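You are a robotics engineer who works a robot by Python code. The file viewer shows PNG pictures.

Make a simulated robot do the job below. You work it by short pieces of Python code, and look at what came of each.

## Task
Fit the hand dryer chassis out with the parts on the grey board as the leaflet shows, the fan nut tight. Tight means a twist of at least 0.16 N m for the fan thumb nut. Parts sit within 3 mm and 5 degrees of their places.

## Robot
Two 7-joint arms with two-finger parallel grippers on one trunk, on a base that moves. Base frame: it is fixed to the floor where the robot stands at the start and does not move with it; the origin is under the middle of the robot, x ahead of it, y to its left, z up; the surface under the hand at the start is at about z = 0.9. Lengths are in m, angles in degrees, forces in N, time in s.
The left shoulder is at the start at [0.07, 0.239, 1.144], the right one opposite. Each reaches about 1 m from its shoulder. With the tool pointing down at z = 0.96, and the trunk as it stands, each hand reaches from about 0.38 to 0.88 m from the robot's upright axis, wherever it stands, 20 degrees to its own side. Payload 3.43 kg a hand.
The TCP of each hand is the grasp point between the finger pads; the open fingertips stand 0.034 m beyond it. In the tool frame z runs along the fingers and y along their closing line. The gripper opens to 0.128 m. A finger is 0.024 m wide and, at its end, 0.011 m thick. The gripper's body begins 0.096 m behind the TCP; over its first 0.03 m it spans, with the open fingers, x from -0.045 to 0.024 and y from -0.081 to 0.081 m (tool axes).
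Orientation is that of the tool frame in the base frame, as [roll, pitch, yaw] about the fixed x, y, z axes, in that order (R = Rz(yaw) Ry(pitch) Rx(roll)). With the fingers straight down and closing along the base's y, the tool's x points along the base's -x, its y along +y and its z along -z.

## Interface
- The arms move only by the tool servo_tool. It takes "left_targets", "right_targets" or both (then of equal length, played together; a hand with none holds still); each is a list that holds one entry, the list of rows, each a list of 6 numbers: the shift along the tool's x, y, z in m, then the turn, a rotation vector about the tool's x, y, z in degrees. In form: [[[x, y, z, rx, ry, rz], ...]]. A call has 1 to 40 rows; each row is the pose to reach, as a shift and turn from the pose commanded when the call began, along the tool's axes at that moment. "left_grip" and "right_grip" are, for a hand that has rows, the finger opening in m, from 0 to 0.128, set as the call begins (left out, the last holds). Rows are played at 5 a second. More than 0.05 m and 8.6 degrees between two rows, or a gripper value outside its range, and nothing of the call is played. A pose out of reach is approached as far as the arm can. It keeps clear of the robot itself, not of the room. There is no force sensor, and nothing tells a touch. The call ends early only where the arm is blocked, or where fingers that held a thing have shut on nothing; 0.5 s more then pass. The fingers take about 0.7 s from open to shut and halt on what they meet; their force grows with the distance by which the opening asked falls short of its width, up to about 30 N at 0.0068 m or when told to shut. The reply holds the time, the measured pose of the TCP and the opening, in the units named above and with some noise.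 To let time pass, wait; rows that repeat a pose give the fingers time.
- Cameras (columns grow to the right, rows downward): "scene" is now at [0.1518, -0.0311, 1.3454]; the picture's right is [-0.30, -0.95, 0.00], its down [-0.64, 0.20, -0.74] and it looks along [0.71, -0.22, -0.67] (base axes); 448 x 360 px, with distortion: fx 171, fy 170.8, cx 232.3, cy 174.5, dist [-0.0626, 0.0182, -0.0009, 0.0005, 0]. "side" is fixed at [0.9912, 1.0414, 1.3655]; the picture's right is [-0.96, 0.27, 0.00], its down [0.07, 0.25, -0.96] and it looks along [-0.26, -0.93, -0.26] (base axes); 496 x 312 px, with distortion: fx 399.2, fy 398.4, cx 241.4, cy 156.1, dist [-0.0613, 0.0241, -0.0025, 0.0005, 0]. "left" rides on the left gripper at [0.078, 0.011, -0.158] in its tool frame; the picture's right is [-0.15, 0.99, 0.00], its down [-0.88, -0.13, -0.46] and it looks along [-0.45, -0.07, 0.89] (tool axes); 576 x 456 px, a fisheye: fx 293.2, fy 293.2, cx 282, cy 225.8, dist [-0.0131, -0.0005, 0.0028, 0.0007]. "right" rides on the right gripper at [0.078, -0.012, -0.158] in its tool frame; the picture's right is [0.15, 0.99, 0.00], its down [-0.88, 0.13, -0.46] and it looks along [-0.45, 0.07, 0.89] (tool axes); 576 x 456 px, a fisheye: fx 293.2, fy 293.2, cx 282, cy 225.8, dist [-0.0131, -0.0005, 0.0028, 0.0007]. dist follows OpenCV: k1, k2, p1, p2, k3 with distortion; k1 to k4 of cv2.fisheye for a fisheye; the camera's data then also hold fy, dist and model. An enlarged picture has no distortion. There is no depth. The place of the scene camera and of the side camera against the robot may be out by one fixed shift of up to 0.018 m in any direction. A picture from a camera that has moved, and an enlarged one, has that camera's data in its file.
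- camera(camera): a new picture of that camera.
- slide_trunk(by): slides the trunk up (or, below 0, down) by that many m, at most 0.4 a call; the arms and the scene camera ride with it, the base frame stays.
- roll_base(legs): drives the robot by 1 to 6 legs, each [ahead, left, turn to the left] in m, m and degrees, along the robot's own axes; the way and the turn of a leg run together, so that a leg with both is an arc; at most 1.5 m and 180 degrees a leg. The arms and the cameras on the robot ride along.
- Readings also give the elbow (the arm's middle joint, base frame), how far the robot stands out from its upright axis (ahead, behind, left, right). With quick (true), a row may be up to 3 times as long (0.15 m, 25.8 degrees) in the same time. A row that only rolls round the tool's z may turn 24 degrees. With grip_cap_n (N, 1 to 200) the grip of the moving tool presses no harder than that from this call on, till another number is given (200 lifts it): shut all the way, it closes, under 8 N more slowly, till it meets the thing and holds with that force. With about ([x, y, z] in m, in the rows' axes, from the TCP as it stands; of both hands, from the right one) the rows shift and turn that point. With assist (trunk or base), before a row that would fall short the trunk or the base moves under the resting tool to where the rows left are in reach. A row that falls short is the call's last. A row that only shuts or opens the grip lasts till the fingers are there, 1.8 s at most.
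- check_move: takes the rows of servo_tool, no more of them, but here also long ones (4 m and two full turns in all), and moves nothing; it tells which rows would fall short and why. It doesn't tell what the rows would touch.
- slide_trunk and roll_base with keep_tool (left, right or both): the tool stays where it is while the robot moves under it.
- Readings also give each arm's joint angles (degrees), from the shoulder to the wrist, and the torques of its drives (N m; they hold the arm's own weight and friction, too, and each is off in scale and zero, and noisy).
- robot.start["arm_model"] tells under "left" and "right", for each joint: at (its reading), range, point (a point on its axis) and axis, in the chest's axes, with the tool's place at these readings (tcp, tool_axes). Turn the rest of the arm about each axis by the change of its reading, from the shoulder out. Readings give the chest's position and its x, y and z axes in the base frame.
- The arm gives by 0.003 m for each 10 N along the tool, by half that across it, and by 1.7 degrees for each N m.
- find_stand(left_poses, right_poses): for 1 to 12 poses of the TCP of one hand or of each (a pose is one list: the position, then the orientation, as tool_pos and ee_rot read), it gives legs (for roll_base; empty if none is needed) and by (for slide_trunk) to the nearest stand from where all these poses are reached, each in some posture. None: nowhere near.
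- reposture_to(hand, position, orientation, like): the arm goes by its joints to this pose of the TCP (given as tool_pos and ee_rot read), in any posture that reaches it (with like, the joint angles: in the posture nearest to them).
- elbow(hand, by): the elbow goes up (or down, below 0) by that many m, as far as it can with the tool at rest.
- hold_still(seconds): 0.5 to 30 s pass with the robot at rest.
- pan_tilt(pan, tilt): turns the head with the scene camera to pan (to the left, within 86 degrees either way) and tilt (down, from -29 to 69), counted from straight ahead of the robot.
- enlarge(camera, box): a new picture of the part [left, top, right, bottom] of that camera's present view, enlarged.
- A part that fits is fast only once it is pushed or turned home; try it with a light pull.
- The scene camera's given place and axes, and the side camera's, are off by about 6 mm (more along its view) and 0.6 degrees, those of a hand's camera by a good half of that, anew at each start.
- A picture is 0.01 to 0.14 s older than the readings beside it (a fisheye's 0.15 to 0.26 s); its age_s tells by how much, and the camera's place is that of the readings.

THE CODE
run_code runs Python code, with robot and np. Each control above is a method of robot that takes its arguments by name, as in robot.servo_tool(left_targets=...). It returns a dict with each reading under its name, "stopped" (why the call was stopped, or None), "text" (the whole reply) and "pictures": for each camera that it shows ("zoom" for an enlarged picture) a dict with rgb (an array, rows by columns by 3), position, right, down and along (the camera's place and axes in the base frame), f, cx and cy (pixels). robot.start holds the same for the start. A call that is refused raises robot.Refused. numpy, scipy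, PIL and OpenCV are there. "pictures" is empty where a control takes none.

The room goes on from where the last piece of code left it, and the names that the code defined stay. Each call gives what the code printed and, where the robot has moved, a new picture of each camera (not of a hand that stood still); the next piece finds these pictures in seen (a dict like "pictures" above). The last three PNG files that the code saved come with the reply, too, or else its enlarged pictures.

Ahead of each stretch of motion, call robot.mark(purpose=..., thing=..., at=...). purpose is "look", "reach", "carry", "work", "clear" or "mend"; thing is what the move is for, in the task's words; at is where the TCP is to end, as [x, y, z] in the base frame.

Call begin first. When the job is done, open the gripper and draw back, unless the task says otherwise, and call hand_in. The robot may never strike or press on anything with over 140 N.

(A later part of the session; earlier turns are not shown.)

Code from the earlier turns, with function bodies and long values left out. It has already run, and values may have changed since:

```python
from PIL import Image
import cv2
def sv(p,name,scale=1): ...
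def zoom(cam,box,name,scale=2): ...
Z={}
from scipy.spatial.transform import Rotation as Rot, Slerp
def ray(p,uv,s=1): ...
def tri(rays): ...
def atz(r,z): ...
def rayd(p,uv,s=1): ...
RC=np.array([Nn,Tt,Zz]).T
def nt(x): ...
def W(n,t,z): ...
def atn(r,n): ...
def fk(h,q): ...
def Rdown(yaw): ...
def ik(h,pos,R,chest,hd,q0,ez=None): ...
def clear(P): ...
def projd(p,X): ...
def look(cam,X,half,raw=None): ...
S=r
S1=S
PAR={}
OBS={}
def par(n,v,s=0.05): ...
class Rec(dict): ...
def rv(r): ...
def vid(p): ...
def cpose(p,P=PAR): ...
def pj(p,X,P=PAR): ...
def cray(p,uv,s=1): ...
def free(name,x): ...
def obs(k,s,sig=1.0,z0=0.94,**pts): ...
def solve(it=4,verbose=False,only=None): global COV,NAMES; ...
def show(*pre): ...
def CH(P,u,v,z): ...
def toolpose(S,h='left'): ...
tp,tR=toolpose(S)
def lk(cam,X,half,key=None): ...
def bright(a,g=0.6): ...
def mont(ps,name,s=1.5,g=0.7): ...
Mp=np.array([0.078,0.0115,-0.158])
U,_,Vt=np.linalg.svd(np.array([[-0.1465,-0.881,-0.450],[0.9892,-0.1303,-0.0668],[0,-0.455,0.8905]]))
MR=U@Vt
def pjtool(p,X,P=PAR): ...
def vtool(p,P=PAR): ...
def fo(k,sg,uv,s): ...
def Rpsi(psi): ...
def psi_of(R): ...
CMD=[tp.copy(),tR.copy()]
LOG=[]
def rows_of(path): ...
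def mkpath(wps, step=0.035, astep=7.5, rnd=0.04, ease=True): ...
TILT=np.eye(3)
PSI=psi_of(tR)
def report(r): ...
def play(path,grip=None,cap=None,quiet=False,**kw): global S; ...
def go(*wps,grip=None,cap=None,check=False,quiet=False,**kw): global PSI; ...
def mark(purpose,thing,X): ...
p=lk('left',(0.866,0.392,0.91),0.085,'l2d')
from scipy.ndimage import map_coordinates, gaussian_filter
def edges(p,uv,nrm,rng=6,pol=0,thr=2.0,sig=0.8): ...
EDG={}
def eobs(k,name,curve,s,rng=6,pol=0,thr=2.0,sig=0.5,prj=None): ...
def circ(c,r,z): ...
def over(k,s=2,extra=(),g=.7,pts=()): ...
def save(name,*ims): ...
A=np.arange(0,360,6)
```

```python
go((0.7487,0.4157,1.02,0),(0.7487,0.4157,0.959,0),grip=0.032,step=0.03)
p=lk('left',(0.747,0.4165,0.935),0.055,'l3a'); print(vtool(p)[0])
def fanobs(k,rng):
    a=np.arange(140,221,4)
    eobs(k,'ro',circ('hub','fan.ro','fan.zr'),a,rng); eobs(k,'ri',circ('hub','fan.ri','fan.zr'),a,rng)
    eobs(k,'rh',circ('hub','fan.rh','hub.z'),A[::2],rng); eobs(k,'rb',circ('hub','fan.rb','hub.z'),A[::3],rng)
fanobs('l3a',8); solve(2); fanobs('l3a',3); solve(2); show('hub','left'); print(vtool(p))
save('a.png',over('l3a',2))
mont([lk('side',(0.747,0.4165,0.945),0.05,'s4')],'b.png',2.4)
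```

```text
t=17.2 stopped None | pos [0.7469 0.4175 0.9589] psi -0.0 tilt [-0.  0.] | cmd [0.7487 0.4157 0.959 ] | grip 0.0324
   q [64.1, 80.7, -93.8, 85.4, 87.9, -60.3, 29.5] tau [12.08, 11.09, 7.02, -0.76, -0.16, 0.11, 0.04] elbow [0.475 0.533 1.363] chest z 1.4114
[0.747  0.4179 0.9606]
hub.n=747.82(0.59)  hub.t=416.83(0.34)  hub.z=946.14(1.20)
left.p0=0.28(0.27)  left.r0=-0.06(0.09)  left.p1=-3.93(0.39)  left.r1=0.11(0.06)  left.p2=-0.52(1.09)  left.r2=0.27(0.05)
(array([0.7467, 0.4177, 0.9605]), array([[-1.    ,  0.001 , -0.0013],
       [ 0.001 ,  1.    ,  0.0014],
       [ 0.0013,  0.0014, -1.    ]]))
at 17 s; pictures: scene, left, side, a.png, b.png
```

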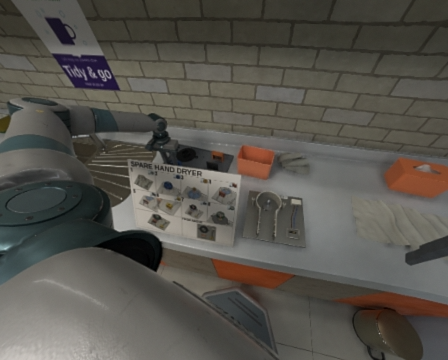

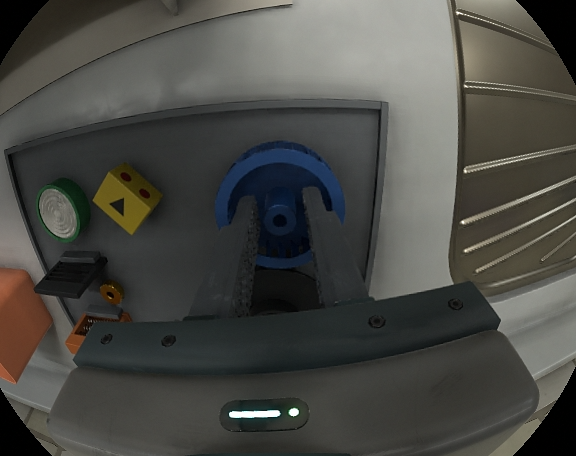

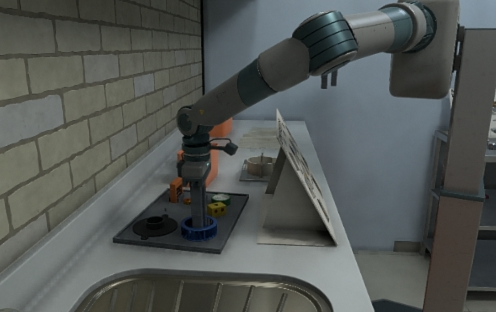

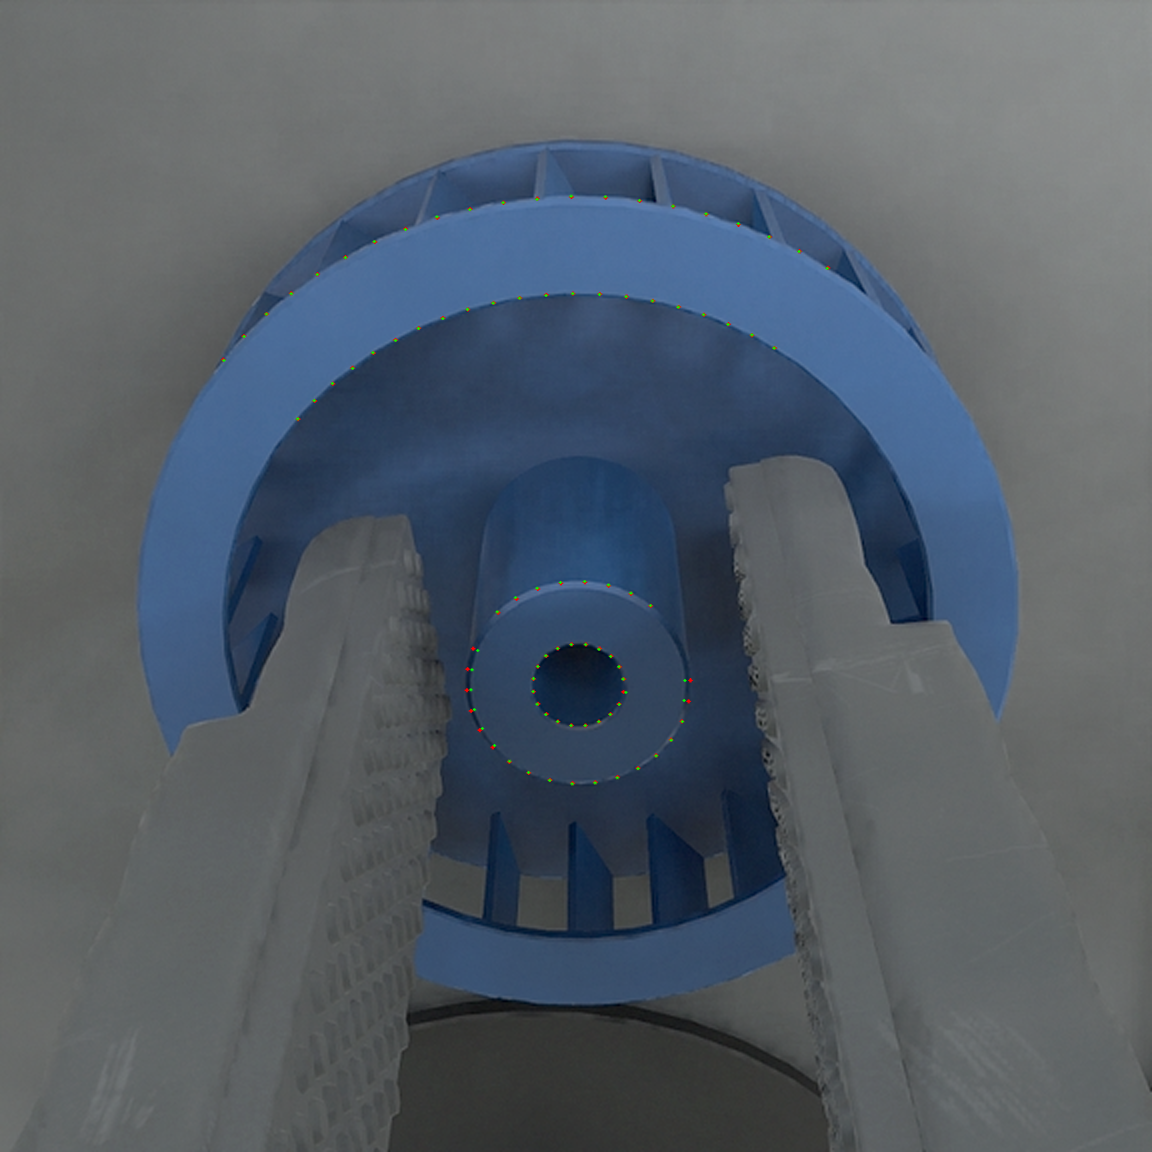

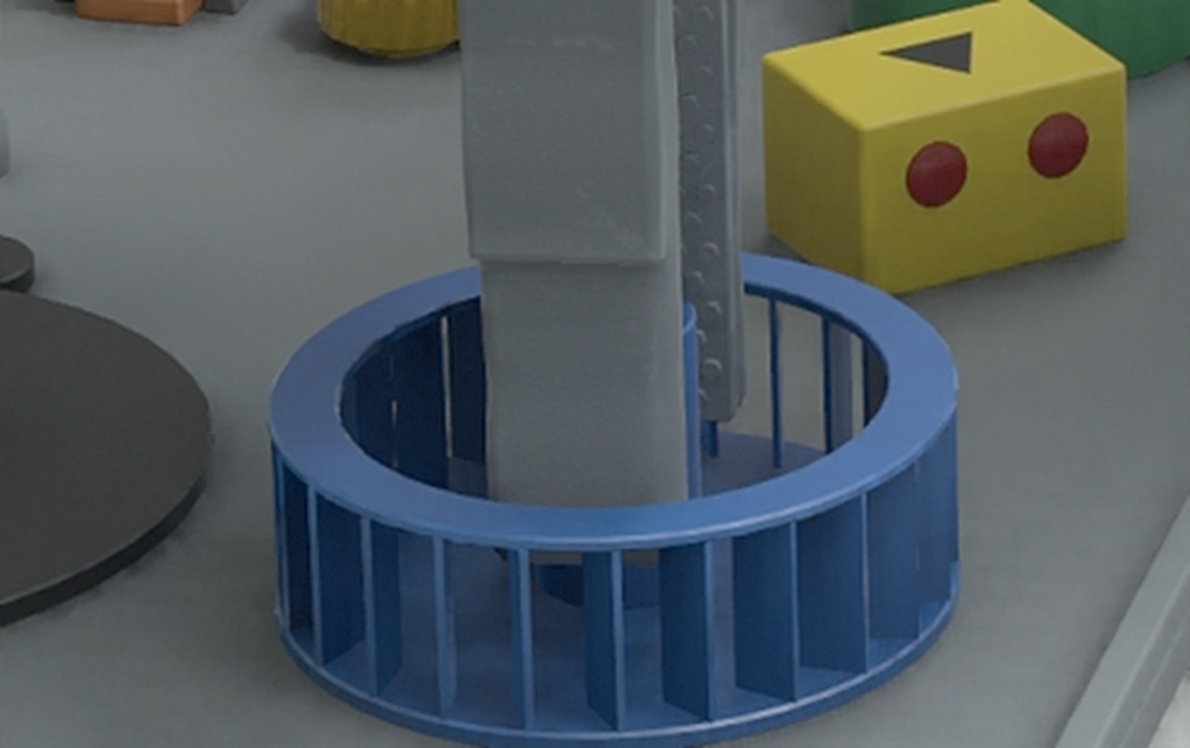

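```python
go((0.7496,0.4149,0.9585,0),grip=0.0)
print(S['left_grip_width'])
if 0.017<S['left_grip_width']<0.024:
    mark('carry','fan',(0.610,-0.092,0.972))
    go((0.7496,0.4149,1.08,0),(0.69,0.02,1.10,0),(0.611,-0.0925,1.09,0),(0.611,-0.0925,1.04,0),rnd=.07)
    p=lk('left',(0.585,-0.092,0.97),0.10,'l4a'); print(vtool(p)[0]); mont([p],'a.png',2)
    lk('left',(0.5,-0.092,0.957),0.06,'l4b'); lk('left',(0.61,-0.092,1.02),0.055,'l4c')
    mont([lk('right',(0.61,-0.092,0.99),0.075,'r4')],'b.png',2)
    mont([lk('side',(0.61,-0.092,0.98),0.08,'s5')],'c.png',2.4)
```

```text
t=17.9 stopped None | pos [0.7462 0.4162 0.9579] psi -0.0 tilt [-0.   0.1] | cmd [0.7496 0.4149 0.9585] | grip 0.021
   q [64.0, 80.6, -93.8, 85.3, 87.9, -60.3, 29.6] tau [12.12, 10.94, 7.09, -0.48, -0.02, 0.16, 0.03] elbow [0.474 0.53  1.365] chest z 1.4114
0.021
t=21.7 stopped stopped in row 16 (left hand): the held thing left the tool; the commanded pose is now the measured one | pos [0.6803 0.023  1.0994] psi 0.1 tilt [-0.1 -0. ] | cmd [ 0.611  -0.0925  1.04  ] | grip 0.0001
   q [78.8, 51.2, -86.5, 111.7, 81.4, -87.5, 84.6] tau [21.19, 2.9, 8.12, 0.5, 0.02, -0.02, 0.04] elbow [0.611 0.359 1.356] chest z 1.4107
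clock: 21.7
left_tool_pos: [0.6453, -0.2167, 1.0994]
left_ee_rot: [-180.0, -0.1, 159.6]
left_grip_width: 0.0001
left_joint angles: [78.8, 51.2, -86.5, 111.7, 81.4, -87.5, 84.6]
left_joint torques: [21.19, 2.9, 8.12, 0.5, 0.02, -0.02, 0.04]
left_elbow: [0.6977, 0.1227, 1.3561]
right_tool_pos: [0.1592, -0.533, 1.2227]
right_ee_rot: [-180.0, -0.2, 135.5]
right_grip_width: 0.1279
right_joint angles: [97.0, 62.1, -89.0, 134.6, -82.7, 92.7, -107.3]
right_joint torques: [17.47, -1.77, 6.57, -3.39, -0.16, -0.02, -0.03]
right_elbow: [-0.1571, -0.6596, 1.4384]
left joints allow a turn about the tool's z of: [250.0, -90.0]
trunk travel left (down, up): [-0.891, 0.049]
robot x, y, heading: [0.0558, -0.0252, -44.6]
stands out: [0.61, 0.299, 0.626, 0.671]
chest position: [0.0578, -0.026, 1.4107]
chest axes: [[0.712, -0.7022, -0.0033], [0.7022, 0.712, -0.0002], [0.0025, -0.0022, 1.0]]
head pan, tilt: [34.9, 49.9]
stopped in row 16 (left hand): the held thing left the tool; the commanded pose is now the measured one
[0.6799 0.023  1.1003]
at 22 s; pictures: scene, left, side, a.png, b.png, c.png
```

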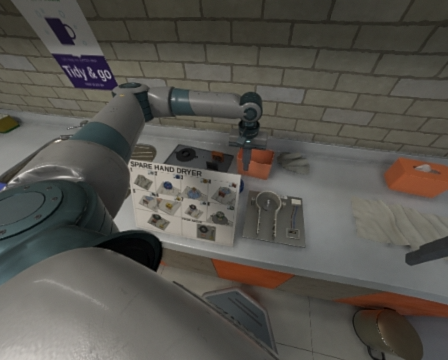

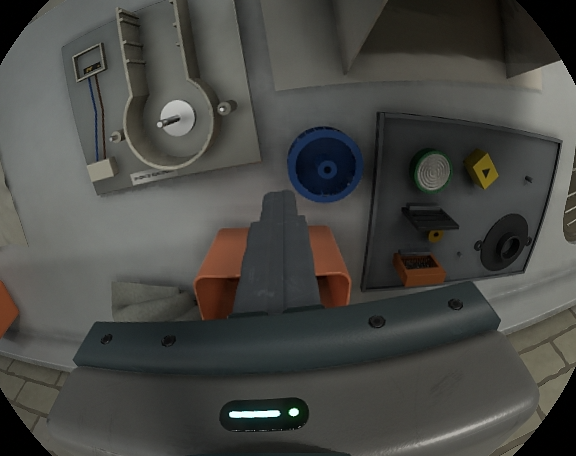

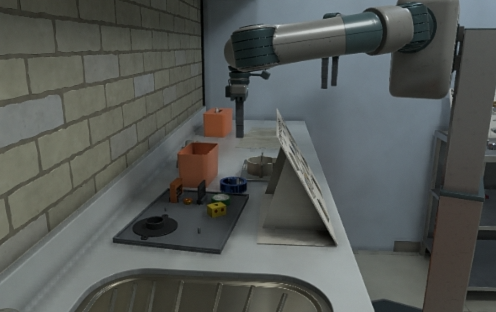

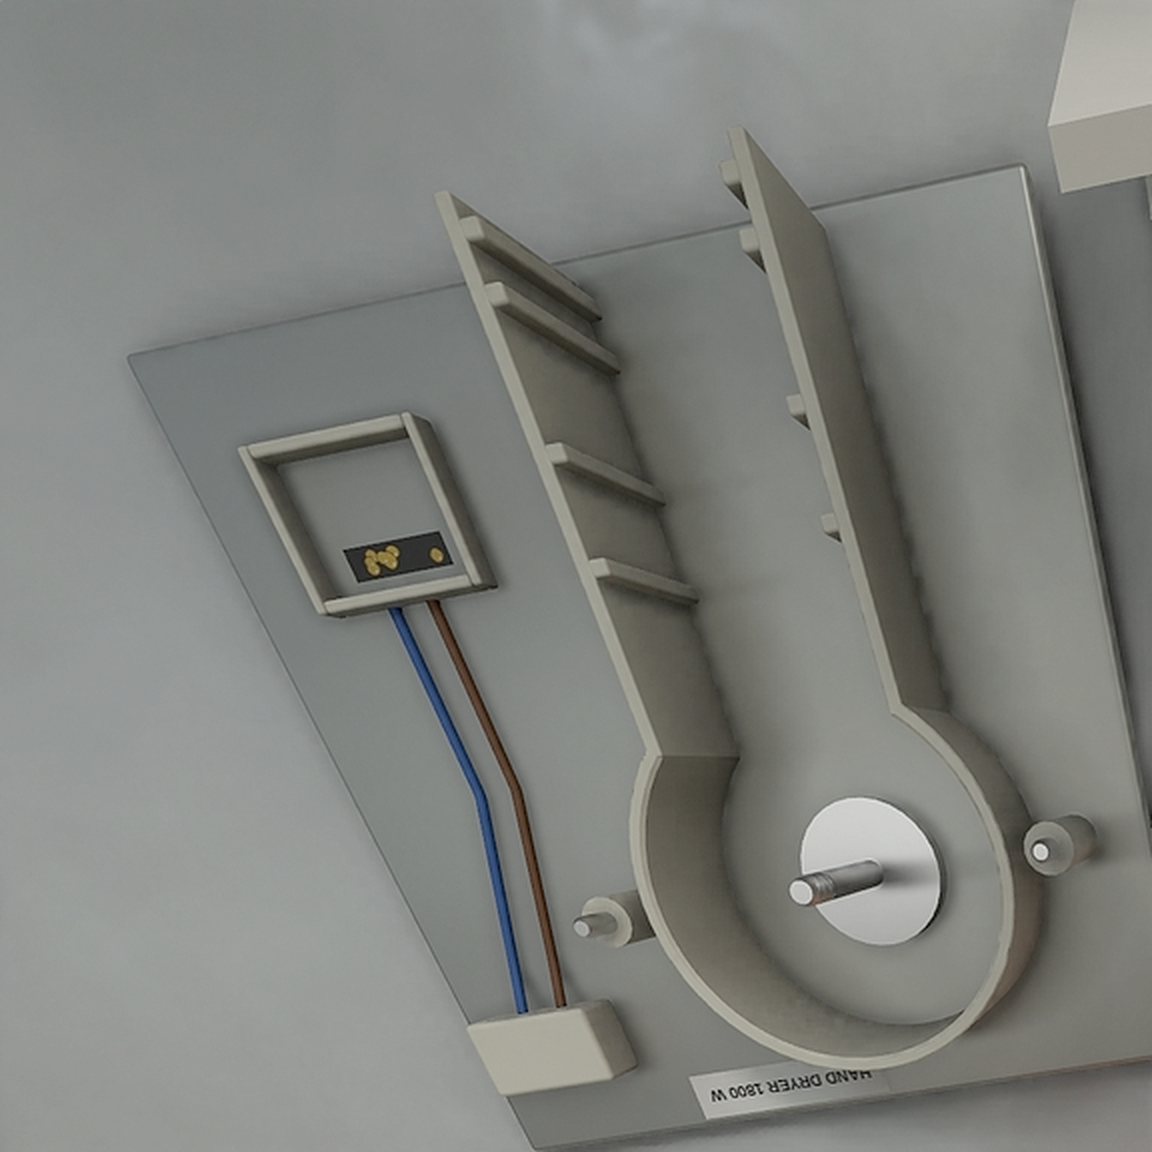

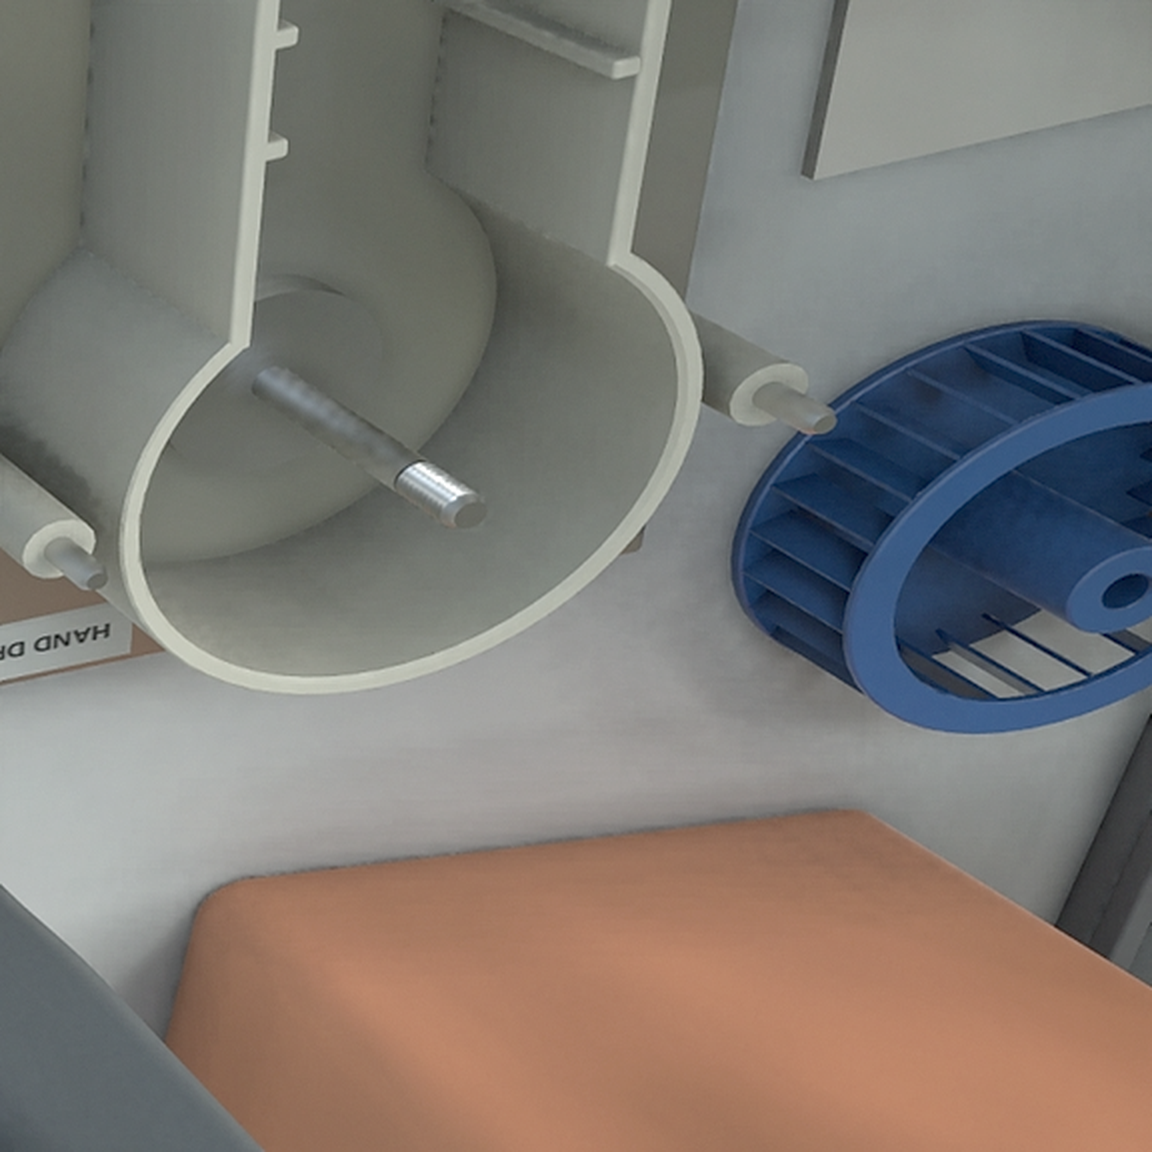

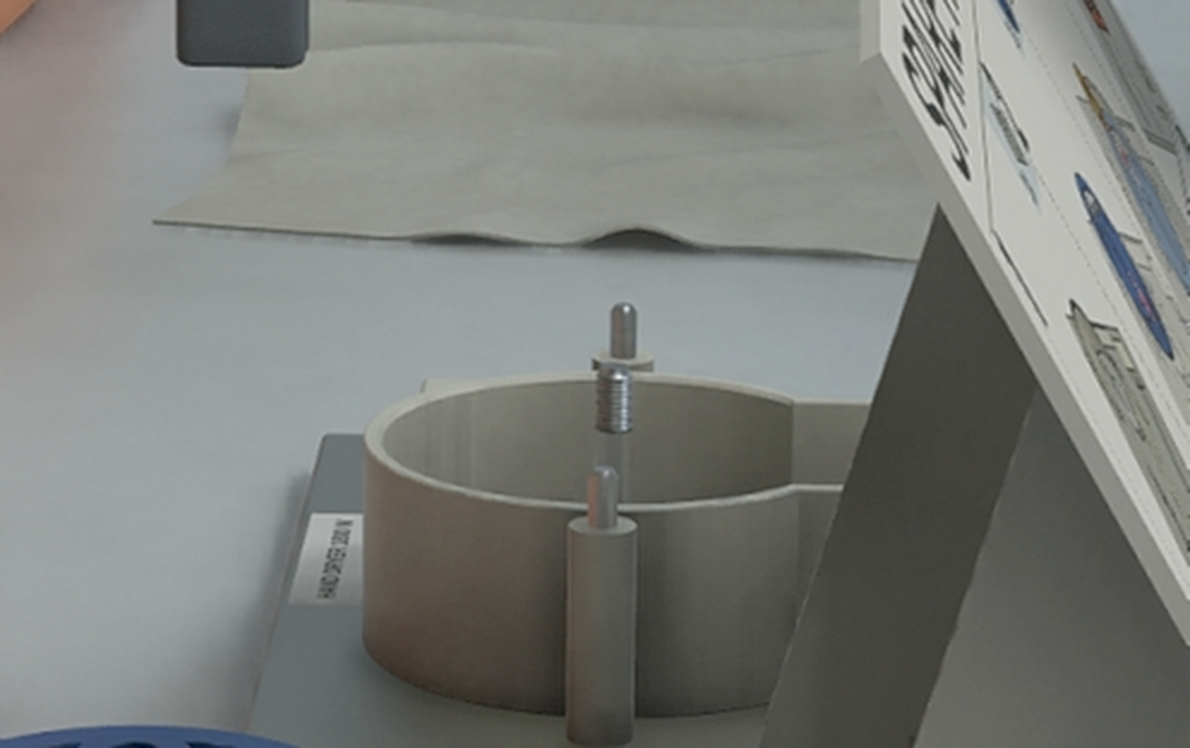

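```python
def resync():
    global PSI
    CMD[0],CMD[1]=toolpose(S); ps=psi_of(CMD[1]); PSI=ps+360*round((PSI-ps)/360)
resync()
obs('l4a',2,shaft=(800,892),pinL=(1040,852),pinR=(581,928),postL=(1049,848),pNL=(439,531),pFL=(453,564),pNR=(343,549),pFR=(358,583),R1=(470,228),R2=(494,294),R3=(556,454),R4=(598,568),L3=(797,407),L4=(829,523),sNL=(403,421),sNR=(249,452),sFL=(470,585),sFR=(326,607))
solve(3); print(OBS[list(OBS)[-1]](PAR).round(1))
p=lk('left',(0.68,0.075,0.93),0.07,'l4d'); lk('side',(0.68,0.075,0.92),0.055,'s6'); lk('right',(0.68,0.075,0.93),0.06,'r5')
mont([p],'a.png',2); mont([Z['s6']],'b.png',2.4)
mont([lk('left',(0.78,0.25,0.92),0.13,'l4e')],'c.png',2)
show('ch.','left'); print(vtool(p))
```

```text
[ 0.6  0.1 -0.3 -0.   0.3  0.  -0.8  0.4 -0.1  0.5 -0.   0.4 -0.5  1.  -0.4  0.2  0.6  0.4  0.9  0.2 -0.1 -0.3  0.4 -0.2 -1.1 -0.8 -0.3  0.3 -0.3 -0.4 -0.
 -0.1  0.5 -2.2 -0.2  0.8]
ch.n=610.11(0.59)  ch.t=-91.61(0.41)  ch.yaw=0.12(0.06)  ch.zw=956.26(1.31)  ch.zp=911.19(1.38)  ch.zpost=957.44(1.32)  ch.zpin=968.99(1.30)  ch.zs=972.68(1.32)  ch.vp=65.89(0.13)  ch.vr=30.18(0.07)  ch.u1=-143.32(0.25)  ch.u2=-132.29(0.24)  ch.u3=-103.41(0.21)  ch.u4=-80.47(0.19)  ch.su=-109.72(0.23)  ch.sv=-109.84(0.19)  ch.sa=18.00(0.08)  ch.sb=22.43(0.09)  ch.sz=918.33(1.37)
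left.p0=0.30(0.26)  left.r0=-0.07(0.08)  left.p1=-3.93(0.36)  left.r1=0.10(0.06)  left.p2=-0.61(1.07)  left.r2=0.26(0.05)
(array([0.68  , 0.0227, 1.1003]), array([[-1.    , -0.0027,  0.0011],
       [-0.0027,  1.    , -0.0023],
       [-0.0011, -0.0023, -1.    ]]))
at 22 s; pictures: a.png, b.png, c.png
```

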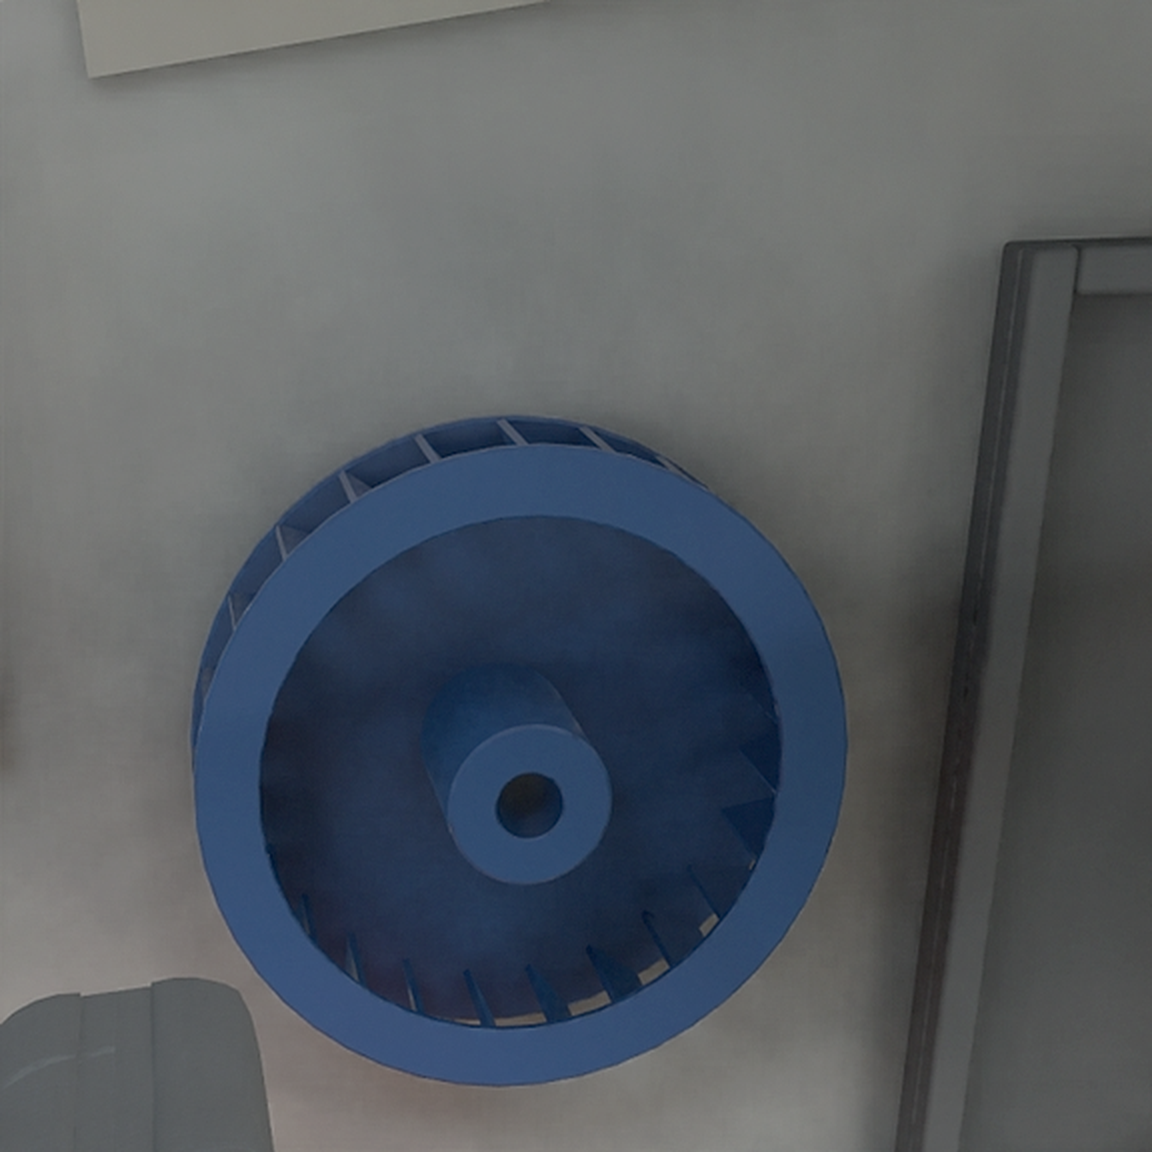

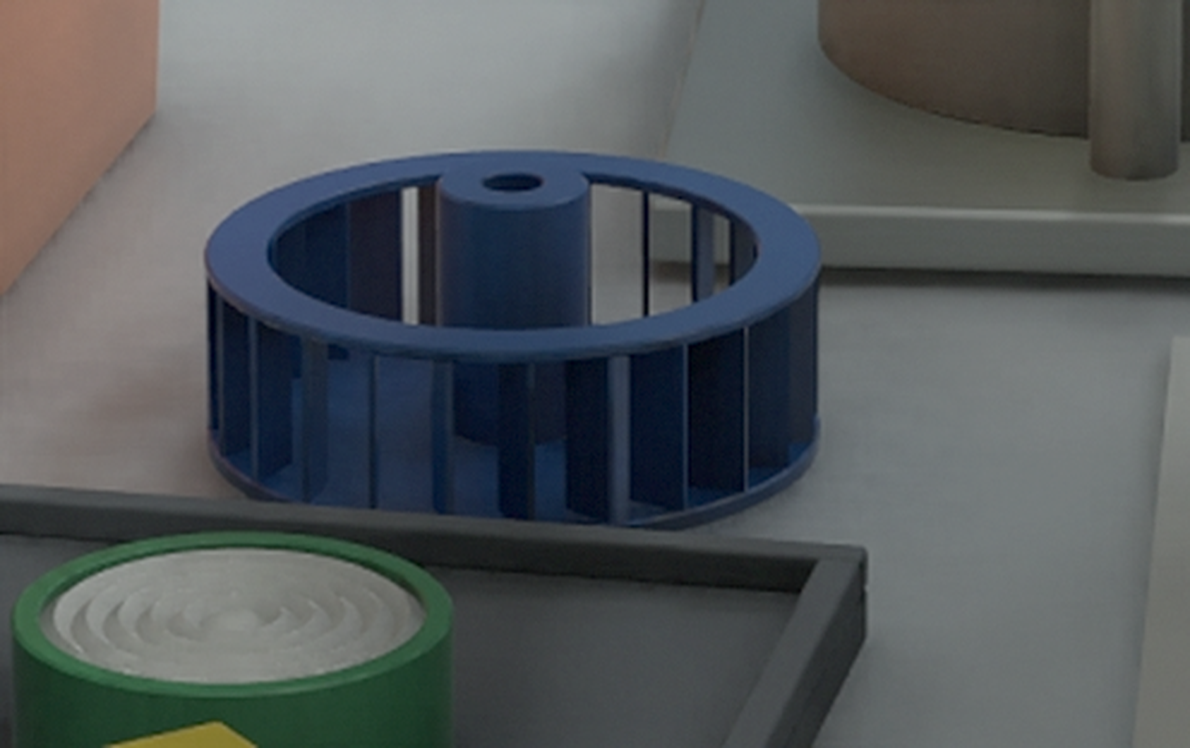

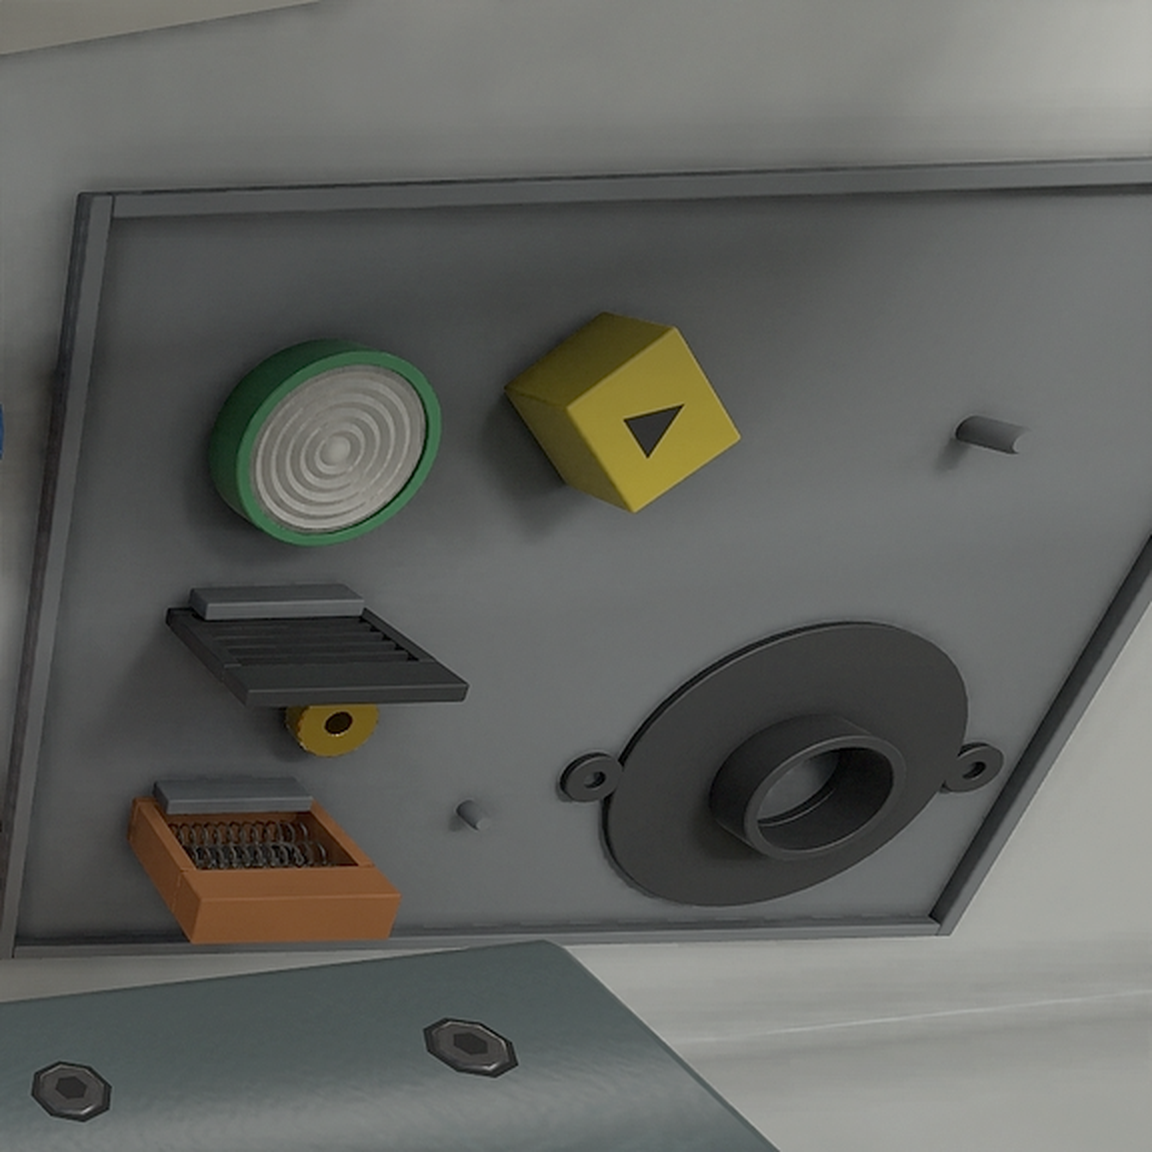

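```python
obs('l4d',2,hub2=(530,805)); obs('s6',2.4,hub2=(514,182))
obs('l4e',2,filt=(337,449),tri1=(648,459),tri2=(624,419),tri3=(685,403),y1=(674,326),y2=(742,436),y3=(633,513),y4=(566,405),gNL=(468,683),gNR=(247,688),hNL=(401,895),hNR=(199,897),hFL=(389,938),hFR=(191,943),nut=(339,723),ear1=(976,767),ear2=(594,778))
solve(3)
def circ2(c,r,zf): return lambda P,s:np.stack([P[c+'.n']+P[r]*np.cos(np.radians(s)),P[c+'.t']+P[r]*np.sin(np.radians(s)),zf(P)+0*s],1)
def fanobs(k,c,rng,a=A):
    zr=lambda P:P[c+'.z']-P['hub.z']+P['fan.zr']
    eobs(k,'ro',circ2(c,'fan.ro',zr),a,rng); eobs(k,'ri',circ2(c,'fan.ri',zr),a,rng)
    eobs(k,'rb',circ(c,'fan.rb',c+'.z'),A[::3],rng)
for k in ('l4d','s6','r5'): fanobs(k,'hub2',3)
solve(3); show('hub2','nut','ch.n','ch.t','ch.z')
def chestT(S):
    return np.array(S['chest position']),np.array(S['chest axes']).T
def simik(S0,path,q=None,wts=np.ones(7)):
    q=np.array(S0['left_joint angles'] if q is None else q,float); c,Rc=chestT(S0); out=[]
    for p,R in path:
        pt=Rc.T@(RC@p-c);Rt=Rc.T@RC@R
        for _ in range(4):
            x,Rx,P=fk('left',q); J=[]
            for i in range(7):
                dq=q.copy();dq[i]+=.01;x2,R2,_=fk('left',dq);J.append(np.r_[x2-x,Rot.from_matrix(R2@Rx.T).as_rotvec()]/.01)
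            J=np.array(J).T*wts; e=np.r_[pt-x,Rot.from_matrix(Rt@Rx.T).as_rotvec()]; q=q+wts*(np.linalg.pinv(J)@e)
        P=fk('left',q)[2]@Rc.T+c; out.append((q.copy(),nt(P[3]),clear(P)))
    return out
def lin(a,b,n=12): return [(q[:3],Rpsi(q[3])) for q in np.linspace(a,b,n)]
print(simik(S1,lin((.497,-.062,1.228,-24),(.64,.06,1.25,-17))+lin((.64,.06,1.25,-17),(.747,.416,1.15,0)))[-1],LOG[0][2]['left_joint angles'])
print(simik(LOG[0][2],lin((.747,.416,1.15,0),(.747,.416,.959,0)))[-1],LOG[1][2]['left_joint angles'])
print(simik(LOG[2][2],lin((.747,.416,.959,0),(.747,.416,1.08,0))+lin((.747,.416,1.08,0),(.68,.023,1.1,0)))[-1],LOG[3][2]['left_joint angles'])
o=simik(S,lin((.68,.023,1.1,0),(.70,.066,.945,0))+lin((.70,.066,.945,0),(.61,-.092,.96,0))); print(o[11],o[-1])
```

```text
hub2.n=697.44(0.53)  hub2.t=72.86(0.32)  hub2.z=938.99(1.15)
nut.n=817.06(0.66)  nut.t=229.61(0.48)  nut.z=920.31(1.23)
ch.n=610.27(0.54)
ch.t=-91.51(0.40)
ch.zw=956.12(1.22)  ch.zp=911.05(1.27)  ch.zpost=957.44(1.22)  ch.zpin=968.99(1.21)  ch.zs=972.67(1.23)
(array([ 80.187 ,  87.7368, -83.4832,  93.7322,  89.4047, -86.7364,  30.0908]), array([0.4399, 0.5562, 1.4054]), np.float64(0.22991271440970656)) [76.6, 88.3, -79.6, 94.7, 89.4, -87.2, 30.4]
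(array([ 61.7065,  80.2076, -90.8758,  84.8581,  87.468 , -60.9912,  29.4653]), array([0.4753, 0.5321, 1.3594]), np.float64(0.1210152195679821)) [64.1, 80.7, -93.8, 85.4, 87.9, -60.3, 29.5]
(array([ 78.3824,  50.6358, -86.2112, 110.8069,  81.2729, -87.8372,  84.1998]), array([0.614 , 0.3542, 1.3535]), np.float64(0.1894532765297745)) [78.8, 51.2, -86.5, 111.7, 81.4, -87.5, 84.6]
(array([ 65.9435,  51.5905, -91.8058, 100.332 ,  70.936 , -72.7695,  76.0073]), array([0.5931, 0.3675, 1.2908]), np.float64(0.11092787604946366)) (array([ 66.7302,  33.6406, -91.9306, 104.5009,  67.3014, -80.8791,  97.1373]), array([0.6212, 0.2396, 1.2617]), np.float64(0.07630068568742471))
at 22 s; pictures: none, as the robot has not moved
```

```python
mark('mend','fan',(0.6974,0.0729,0.942))
S=robot.elbow(hand='left',by=0.07); report(S)
go((0.6974,0.0729,1.02,0),(0.6974,0.0729,0.982,0),grip=0.032,step=0.03)
p=lk('left',(0.6974,0.0729,0.93),0.055,'l5a'); print(vtool(p)[0])
fanobs('l5a','hub2',8,np.arange(130,231,4)); solve(2); fanobs('l5a','hub2',3,np.arange(130,231,4)); solve(2); show('hub2','left'); print(vtool(p))
save('a.png',over('l5a',1.5))
```

```text
t=23.1 stopped None | pos [0.6802 0.0225 1.0996] psi 0.1 tilt [-0.1  0.1] | cmd [0.6803 0.023  1.0994] | grip 0.0001
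   q [95.7, 49.6, -109.7, 111.6, 87.6, -74.2, 85.9] tau [21.17, -0.74, 7.48, -0.25, -0.14, 0.16, 0.01] elbow [0.618 0.346 1.431] chest z 1.4101
t=25.5 stopped None | pos [0.6986 0.0734 0.9811] psi -0.0 tilt [-0.1 -0. ] | cmd [0.6974 0.0729 0.982 ] | grip 0.0322
   q [83.8, 52.6, -112.1, 104.8, 78.5, -64.9, 79.6] tau [21.25, 2.67, 7.64, 0.08, 0.02, 0.14, -0.08] elbow [0.609 0.368 1.366] chest z 1.4102
[0.6992 0.0742 0.9821]
hub2.n=697.58(0.50)  hub2.t=73.24(0.27)  hub2.z=939.44(1.12)
left.p0=0.41(0.23)  left.r0=-0.09(0.07)  left.p1=-4.00(0.33)  left.r1=0.07(0.05)  left.p2=-0.78(1.05)  left.r2=0.25(0.04)
(array([0.6986, 0.0734, 0.9819]), array([[-1.    , -0.0003, -0.0033],
       [-0.0003,  1.    ,  0.0005],
       [ 0.0033,  0.0005, -1.    ]]))
at 25 s; pictures: scene, left, side, a.png
```

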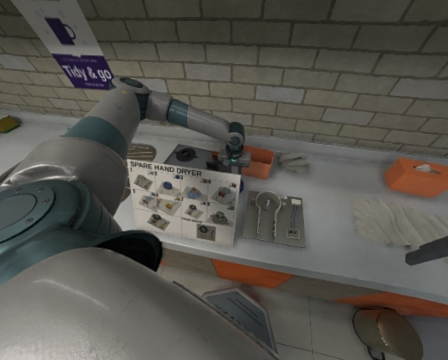

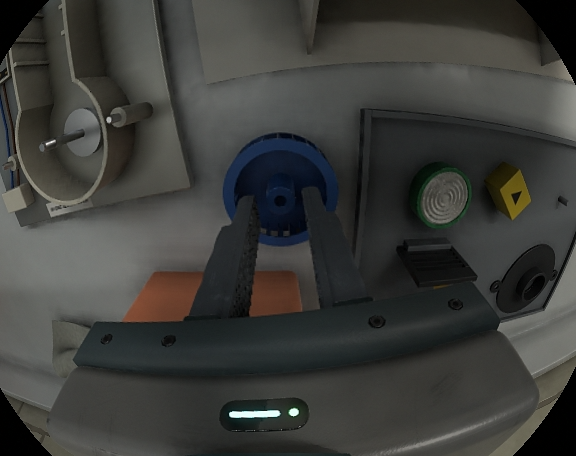

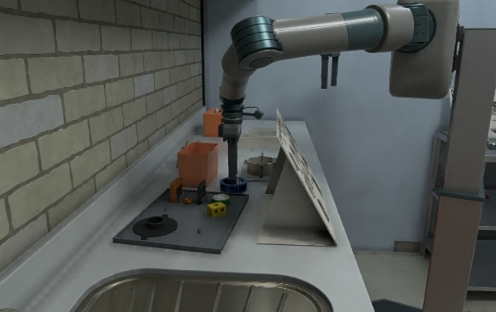

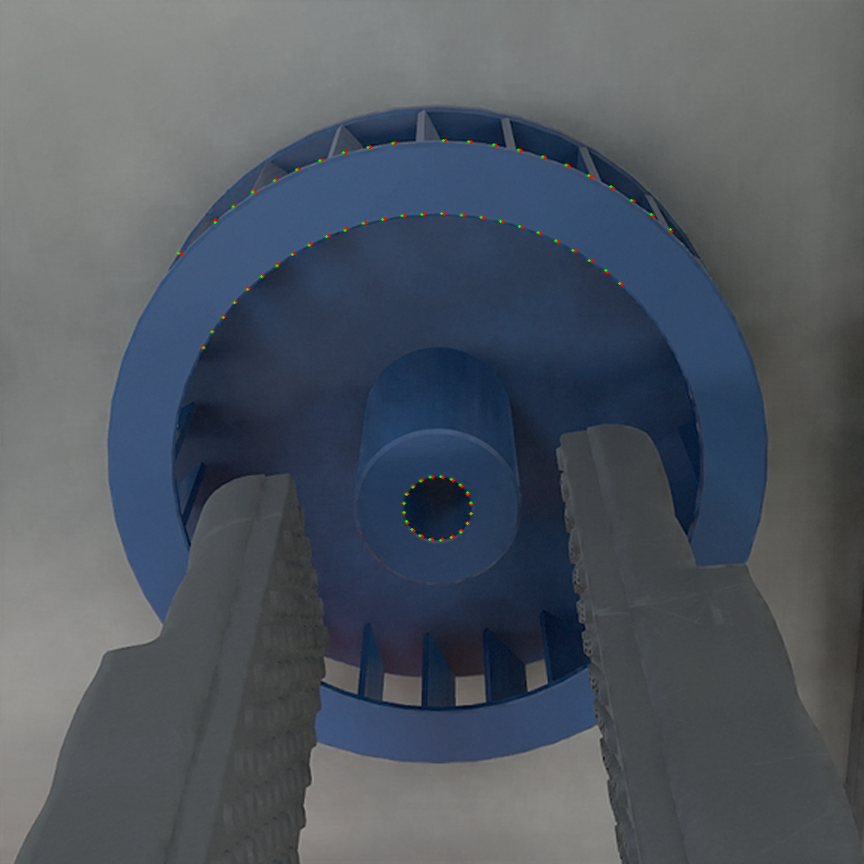

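```python
go((0.6965,0.0727,0.942,0),step=0.015,quiet=True)
go((0.6965,0.0727,0.942,0),grip=0.0)
def hand(key,box=(200,130,360,290)):
    p=robot.enlarge(camera='left',box=list(box))['pictures']['zoom'];p['cam']='left';vid(p);Z[key]=p;return p
hand('g1')
go((0.6965,0.0727,0.96,0),step=0.01)
hand('g2')
mont([Z['g1'],Z['g2']],'a.png',1.5)
```

```text
t=27.3 stopped None | pos [0.6986 0.0726 0.9399] psi 0.1 tilt [-0.2 -0.1] | cmd [0.6965 0.0727 0.942 ] | grip 0.0195
   q [80.7, 50.6, -114.2, 101.5, 76.5, -60.8, 79.9] tau [21.1, 2.67, 7.27, 0.42, -0.05, 0.07, 0.02] elbow [0.61  0.354 1.348] chest z 1.4098
t=28.3 stopped None | pos [0.6974 0.0733 0.9593] psi 0.1 tilt [-0.2 -0.1] | cmd [0.6965 0.0727 0.96  ] | grip 0.0195
   q [82.2, 51.5, -113.4, 103.1, 77.5, -62.6, 79.8] tau [21.74, 2.73, 7.62, 0.67, 0.05, -0.01, -0.05] elbow [0.611 0.359 1.359] chest z 1.4098
at 28 s; pictures: scene, left, side, a.png
```

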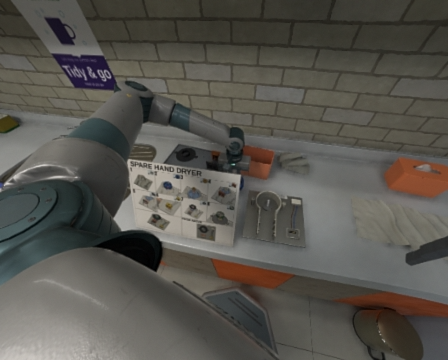

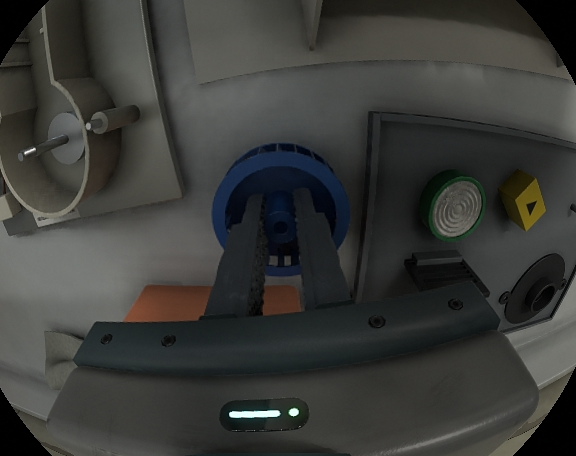

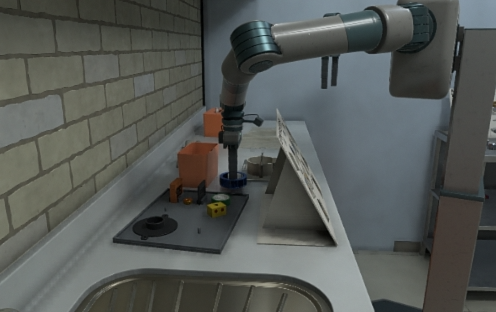

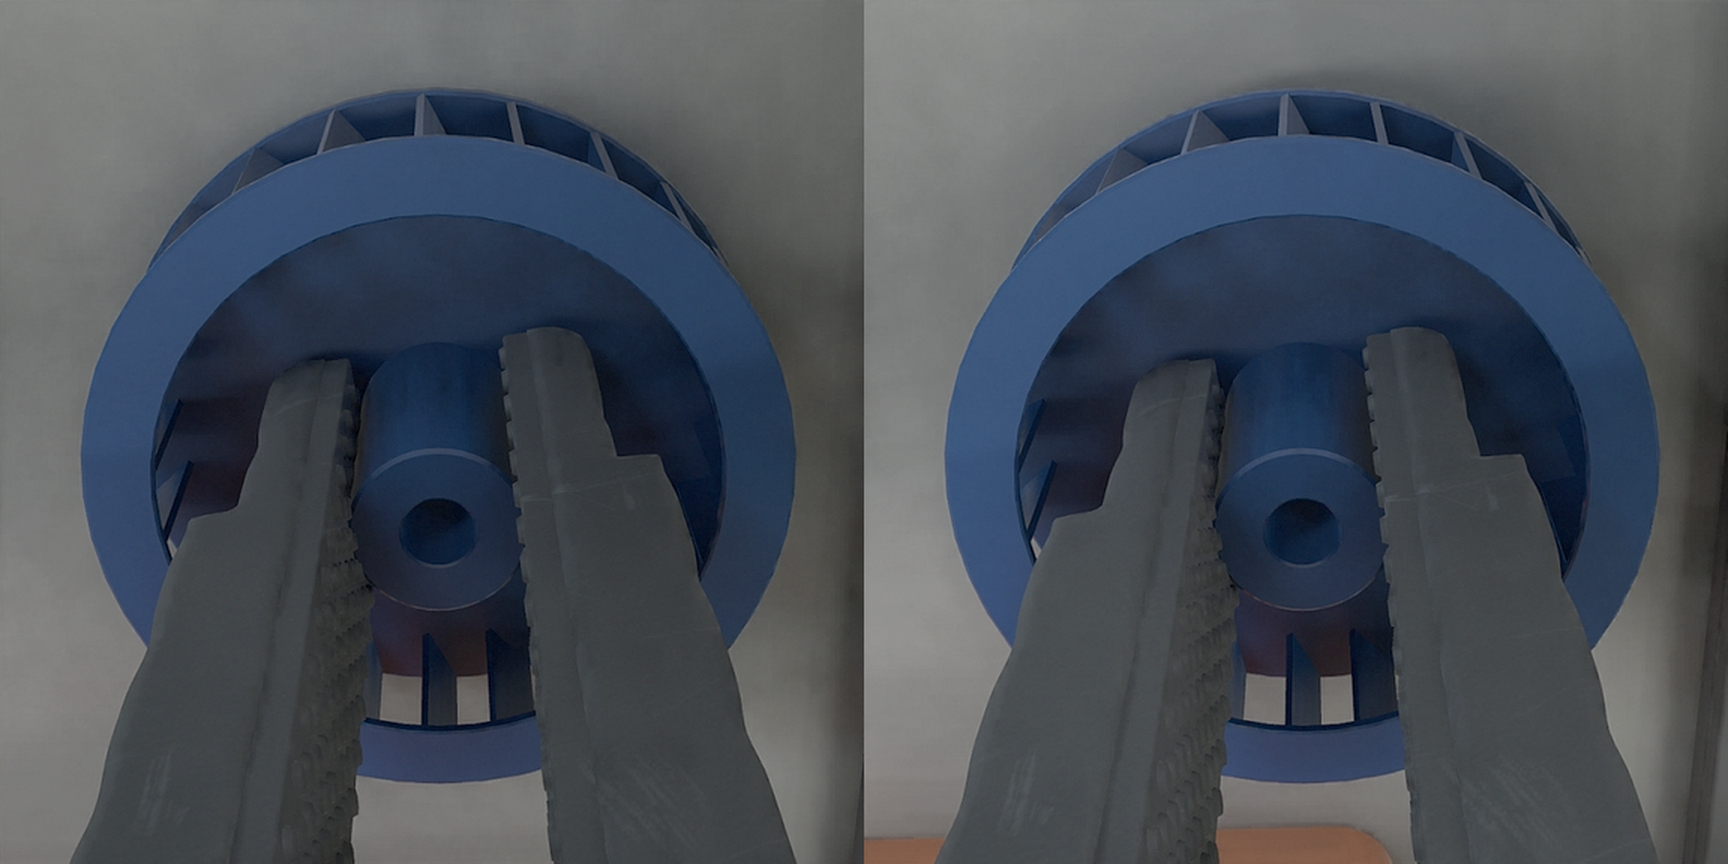

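```python
mark('carry','fan',(0.610,-0.0915,0.96))
go((0.6965,0.0727,1.04,0),(0.68,-0.035,1.045,0),(0.6095,-0.092,1.043,0),(0.6095,-0.092,1.021,0),step=0.028,rnd=.04)
p=hand('g3'); print(vtool(p)[0])
lk('left',(0.51,-0.092,0.957),0.07,'l6b'); lk('left',(0.5,-0.2,0.915),0.05,'l6c')
mont([Z['g3'],Z['l6b']],'a.png',1.5)
mont([lk('right',(0.61,-0.092,0.985),0.08,'r6')],'b.png',2); lk('right',(0.5,-0.092,0.95),0.08,'r6b')
mont([lk('side',(0.61,-0.092,0.98),0.08,'s7')],'c.png',2.4)
```

```text
t=31.2 stopped None | pos [ 0.6092 -0.0917  1.0228] psi -0.0 tilt [ 0.1 -0.1] | cmd [ 0.6095 -0.092   1.021 ] | grip 0.0195
   q [86.9, 33.1, -110.0, 110.2, 79.4, -70.5, 103.6] tau [23.32, 1.3, 7.77, 0.43, -0.16, 0.18, -0.01] elbow [0.649 0.226 1.378] chest z 1.4092
[ 0.6092 -0.0917  1.0223]
at 31 s; pictures: scene, left, side, a.png, b.png, c.png
```

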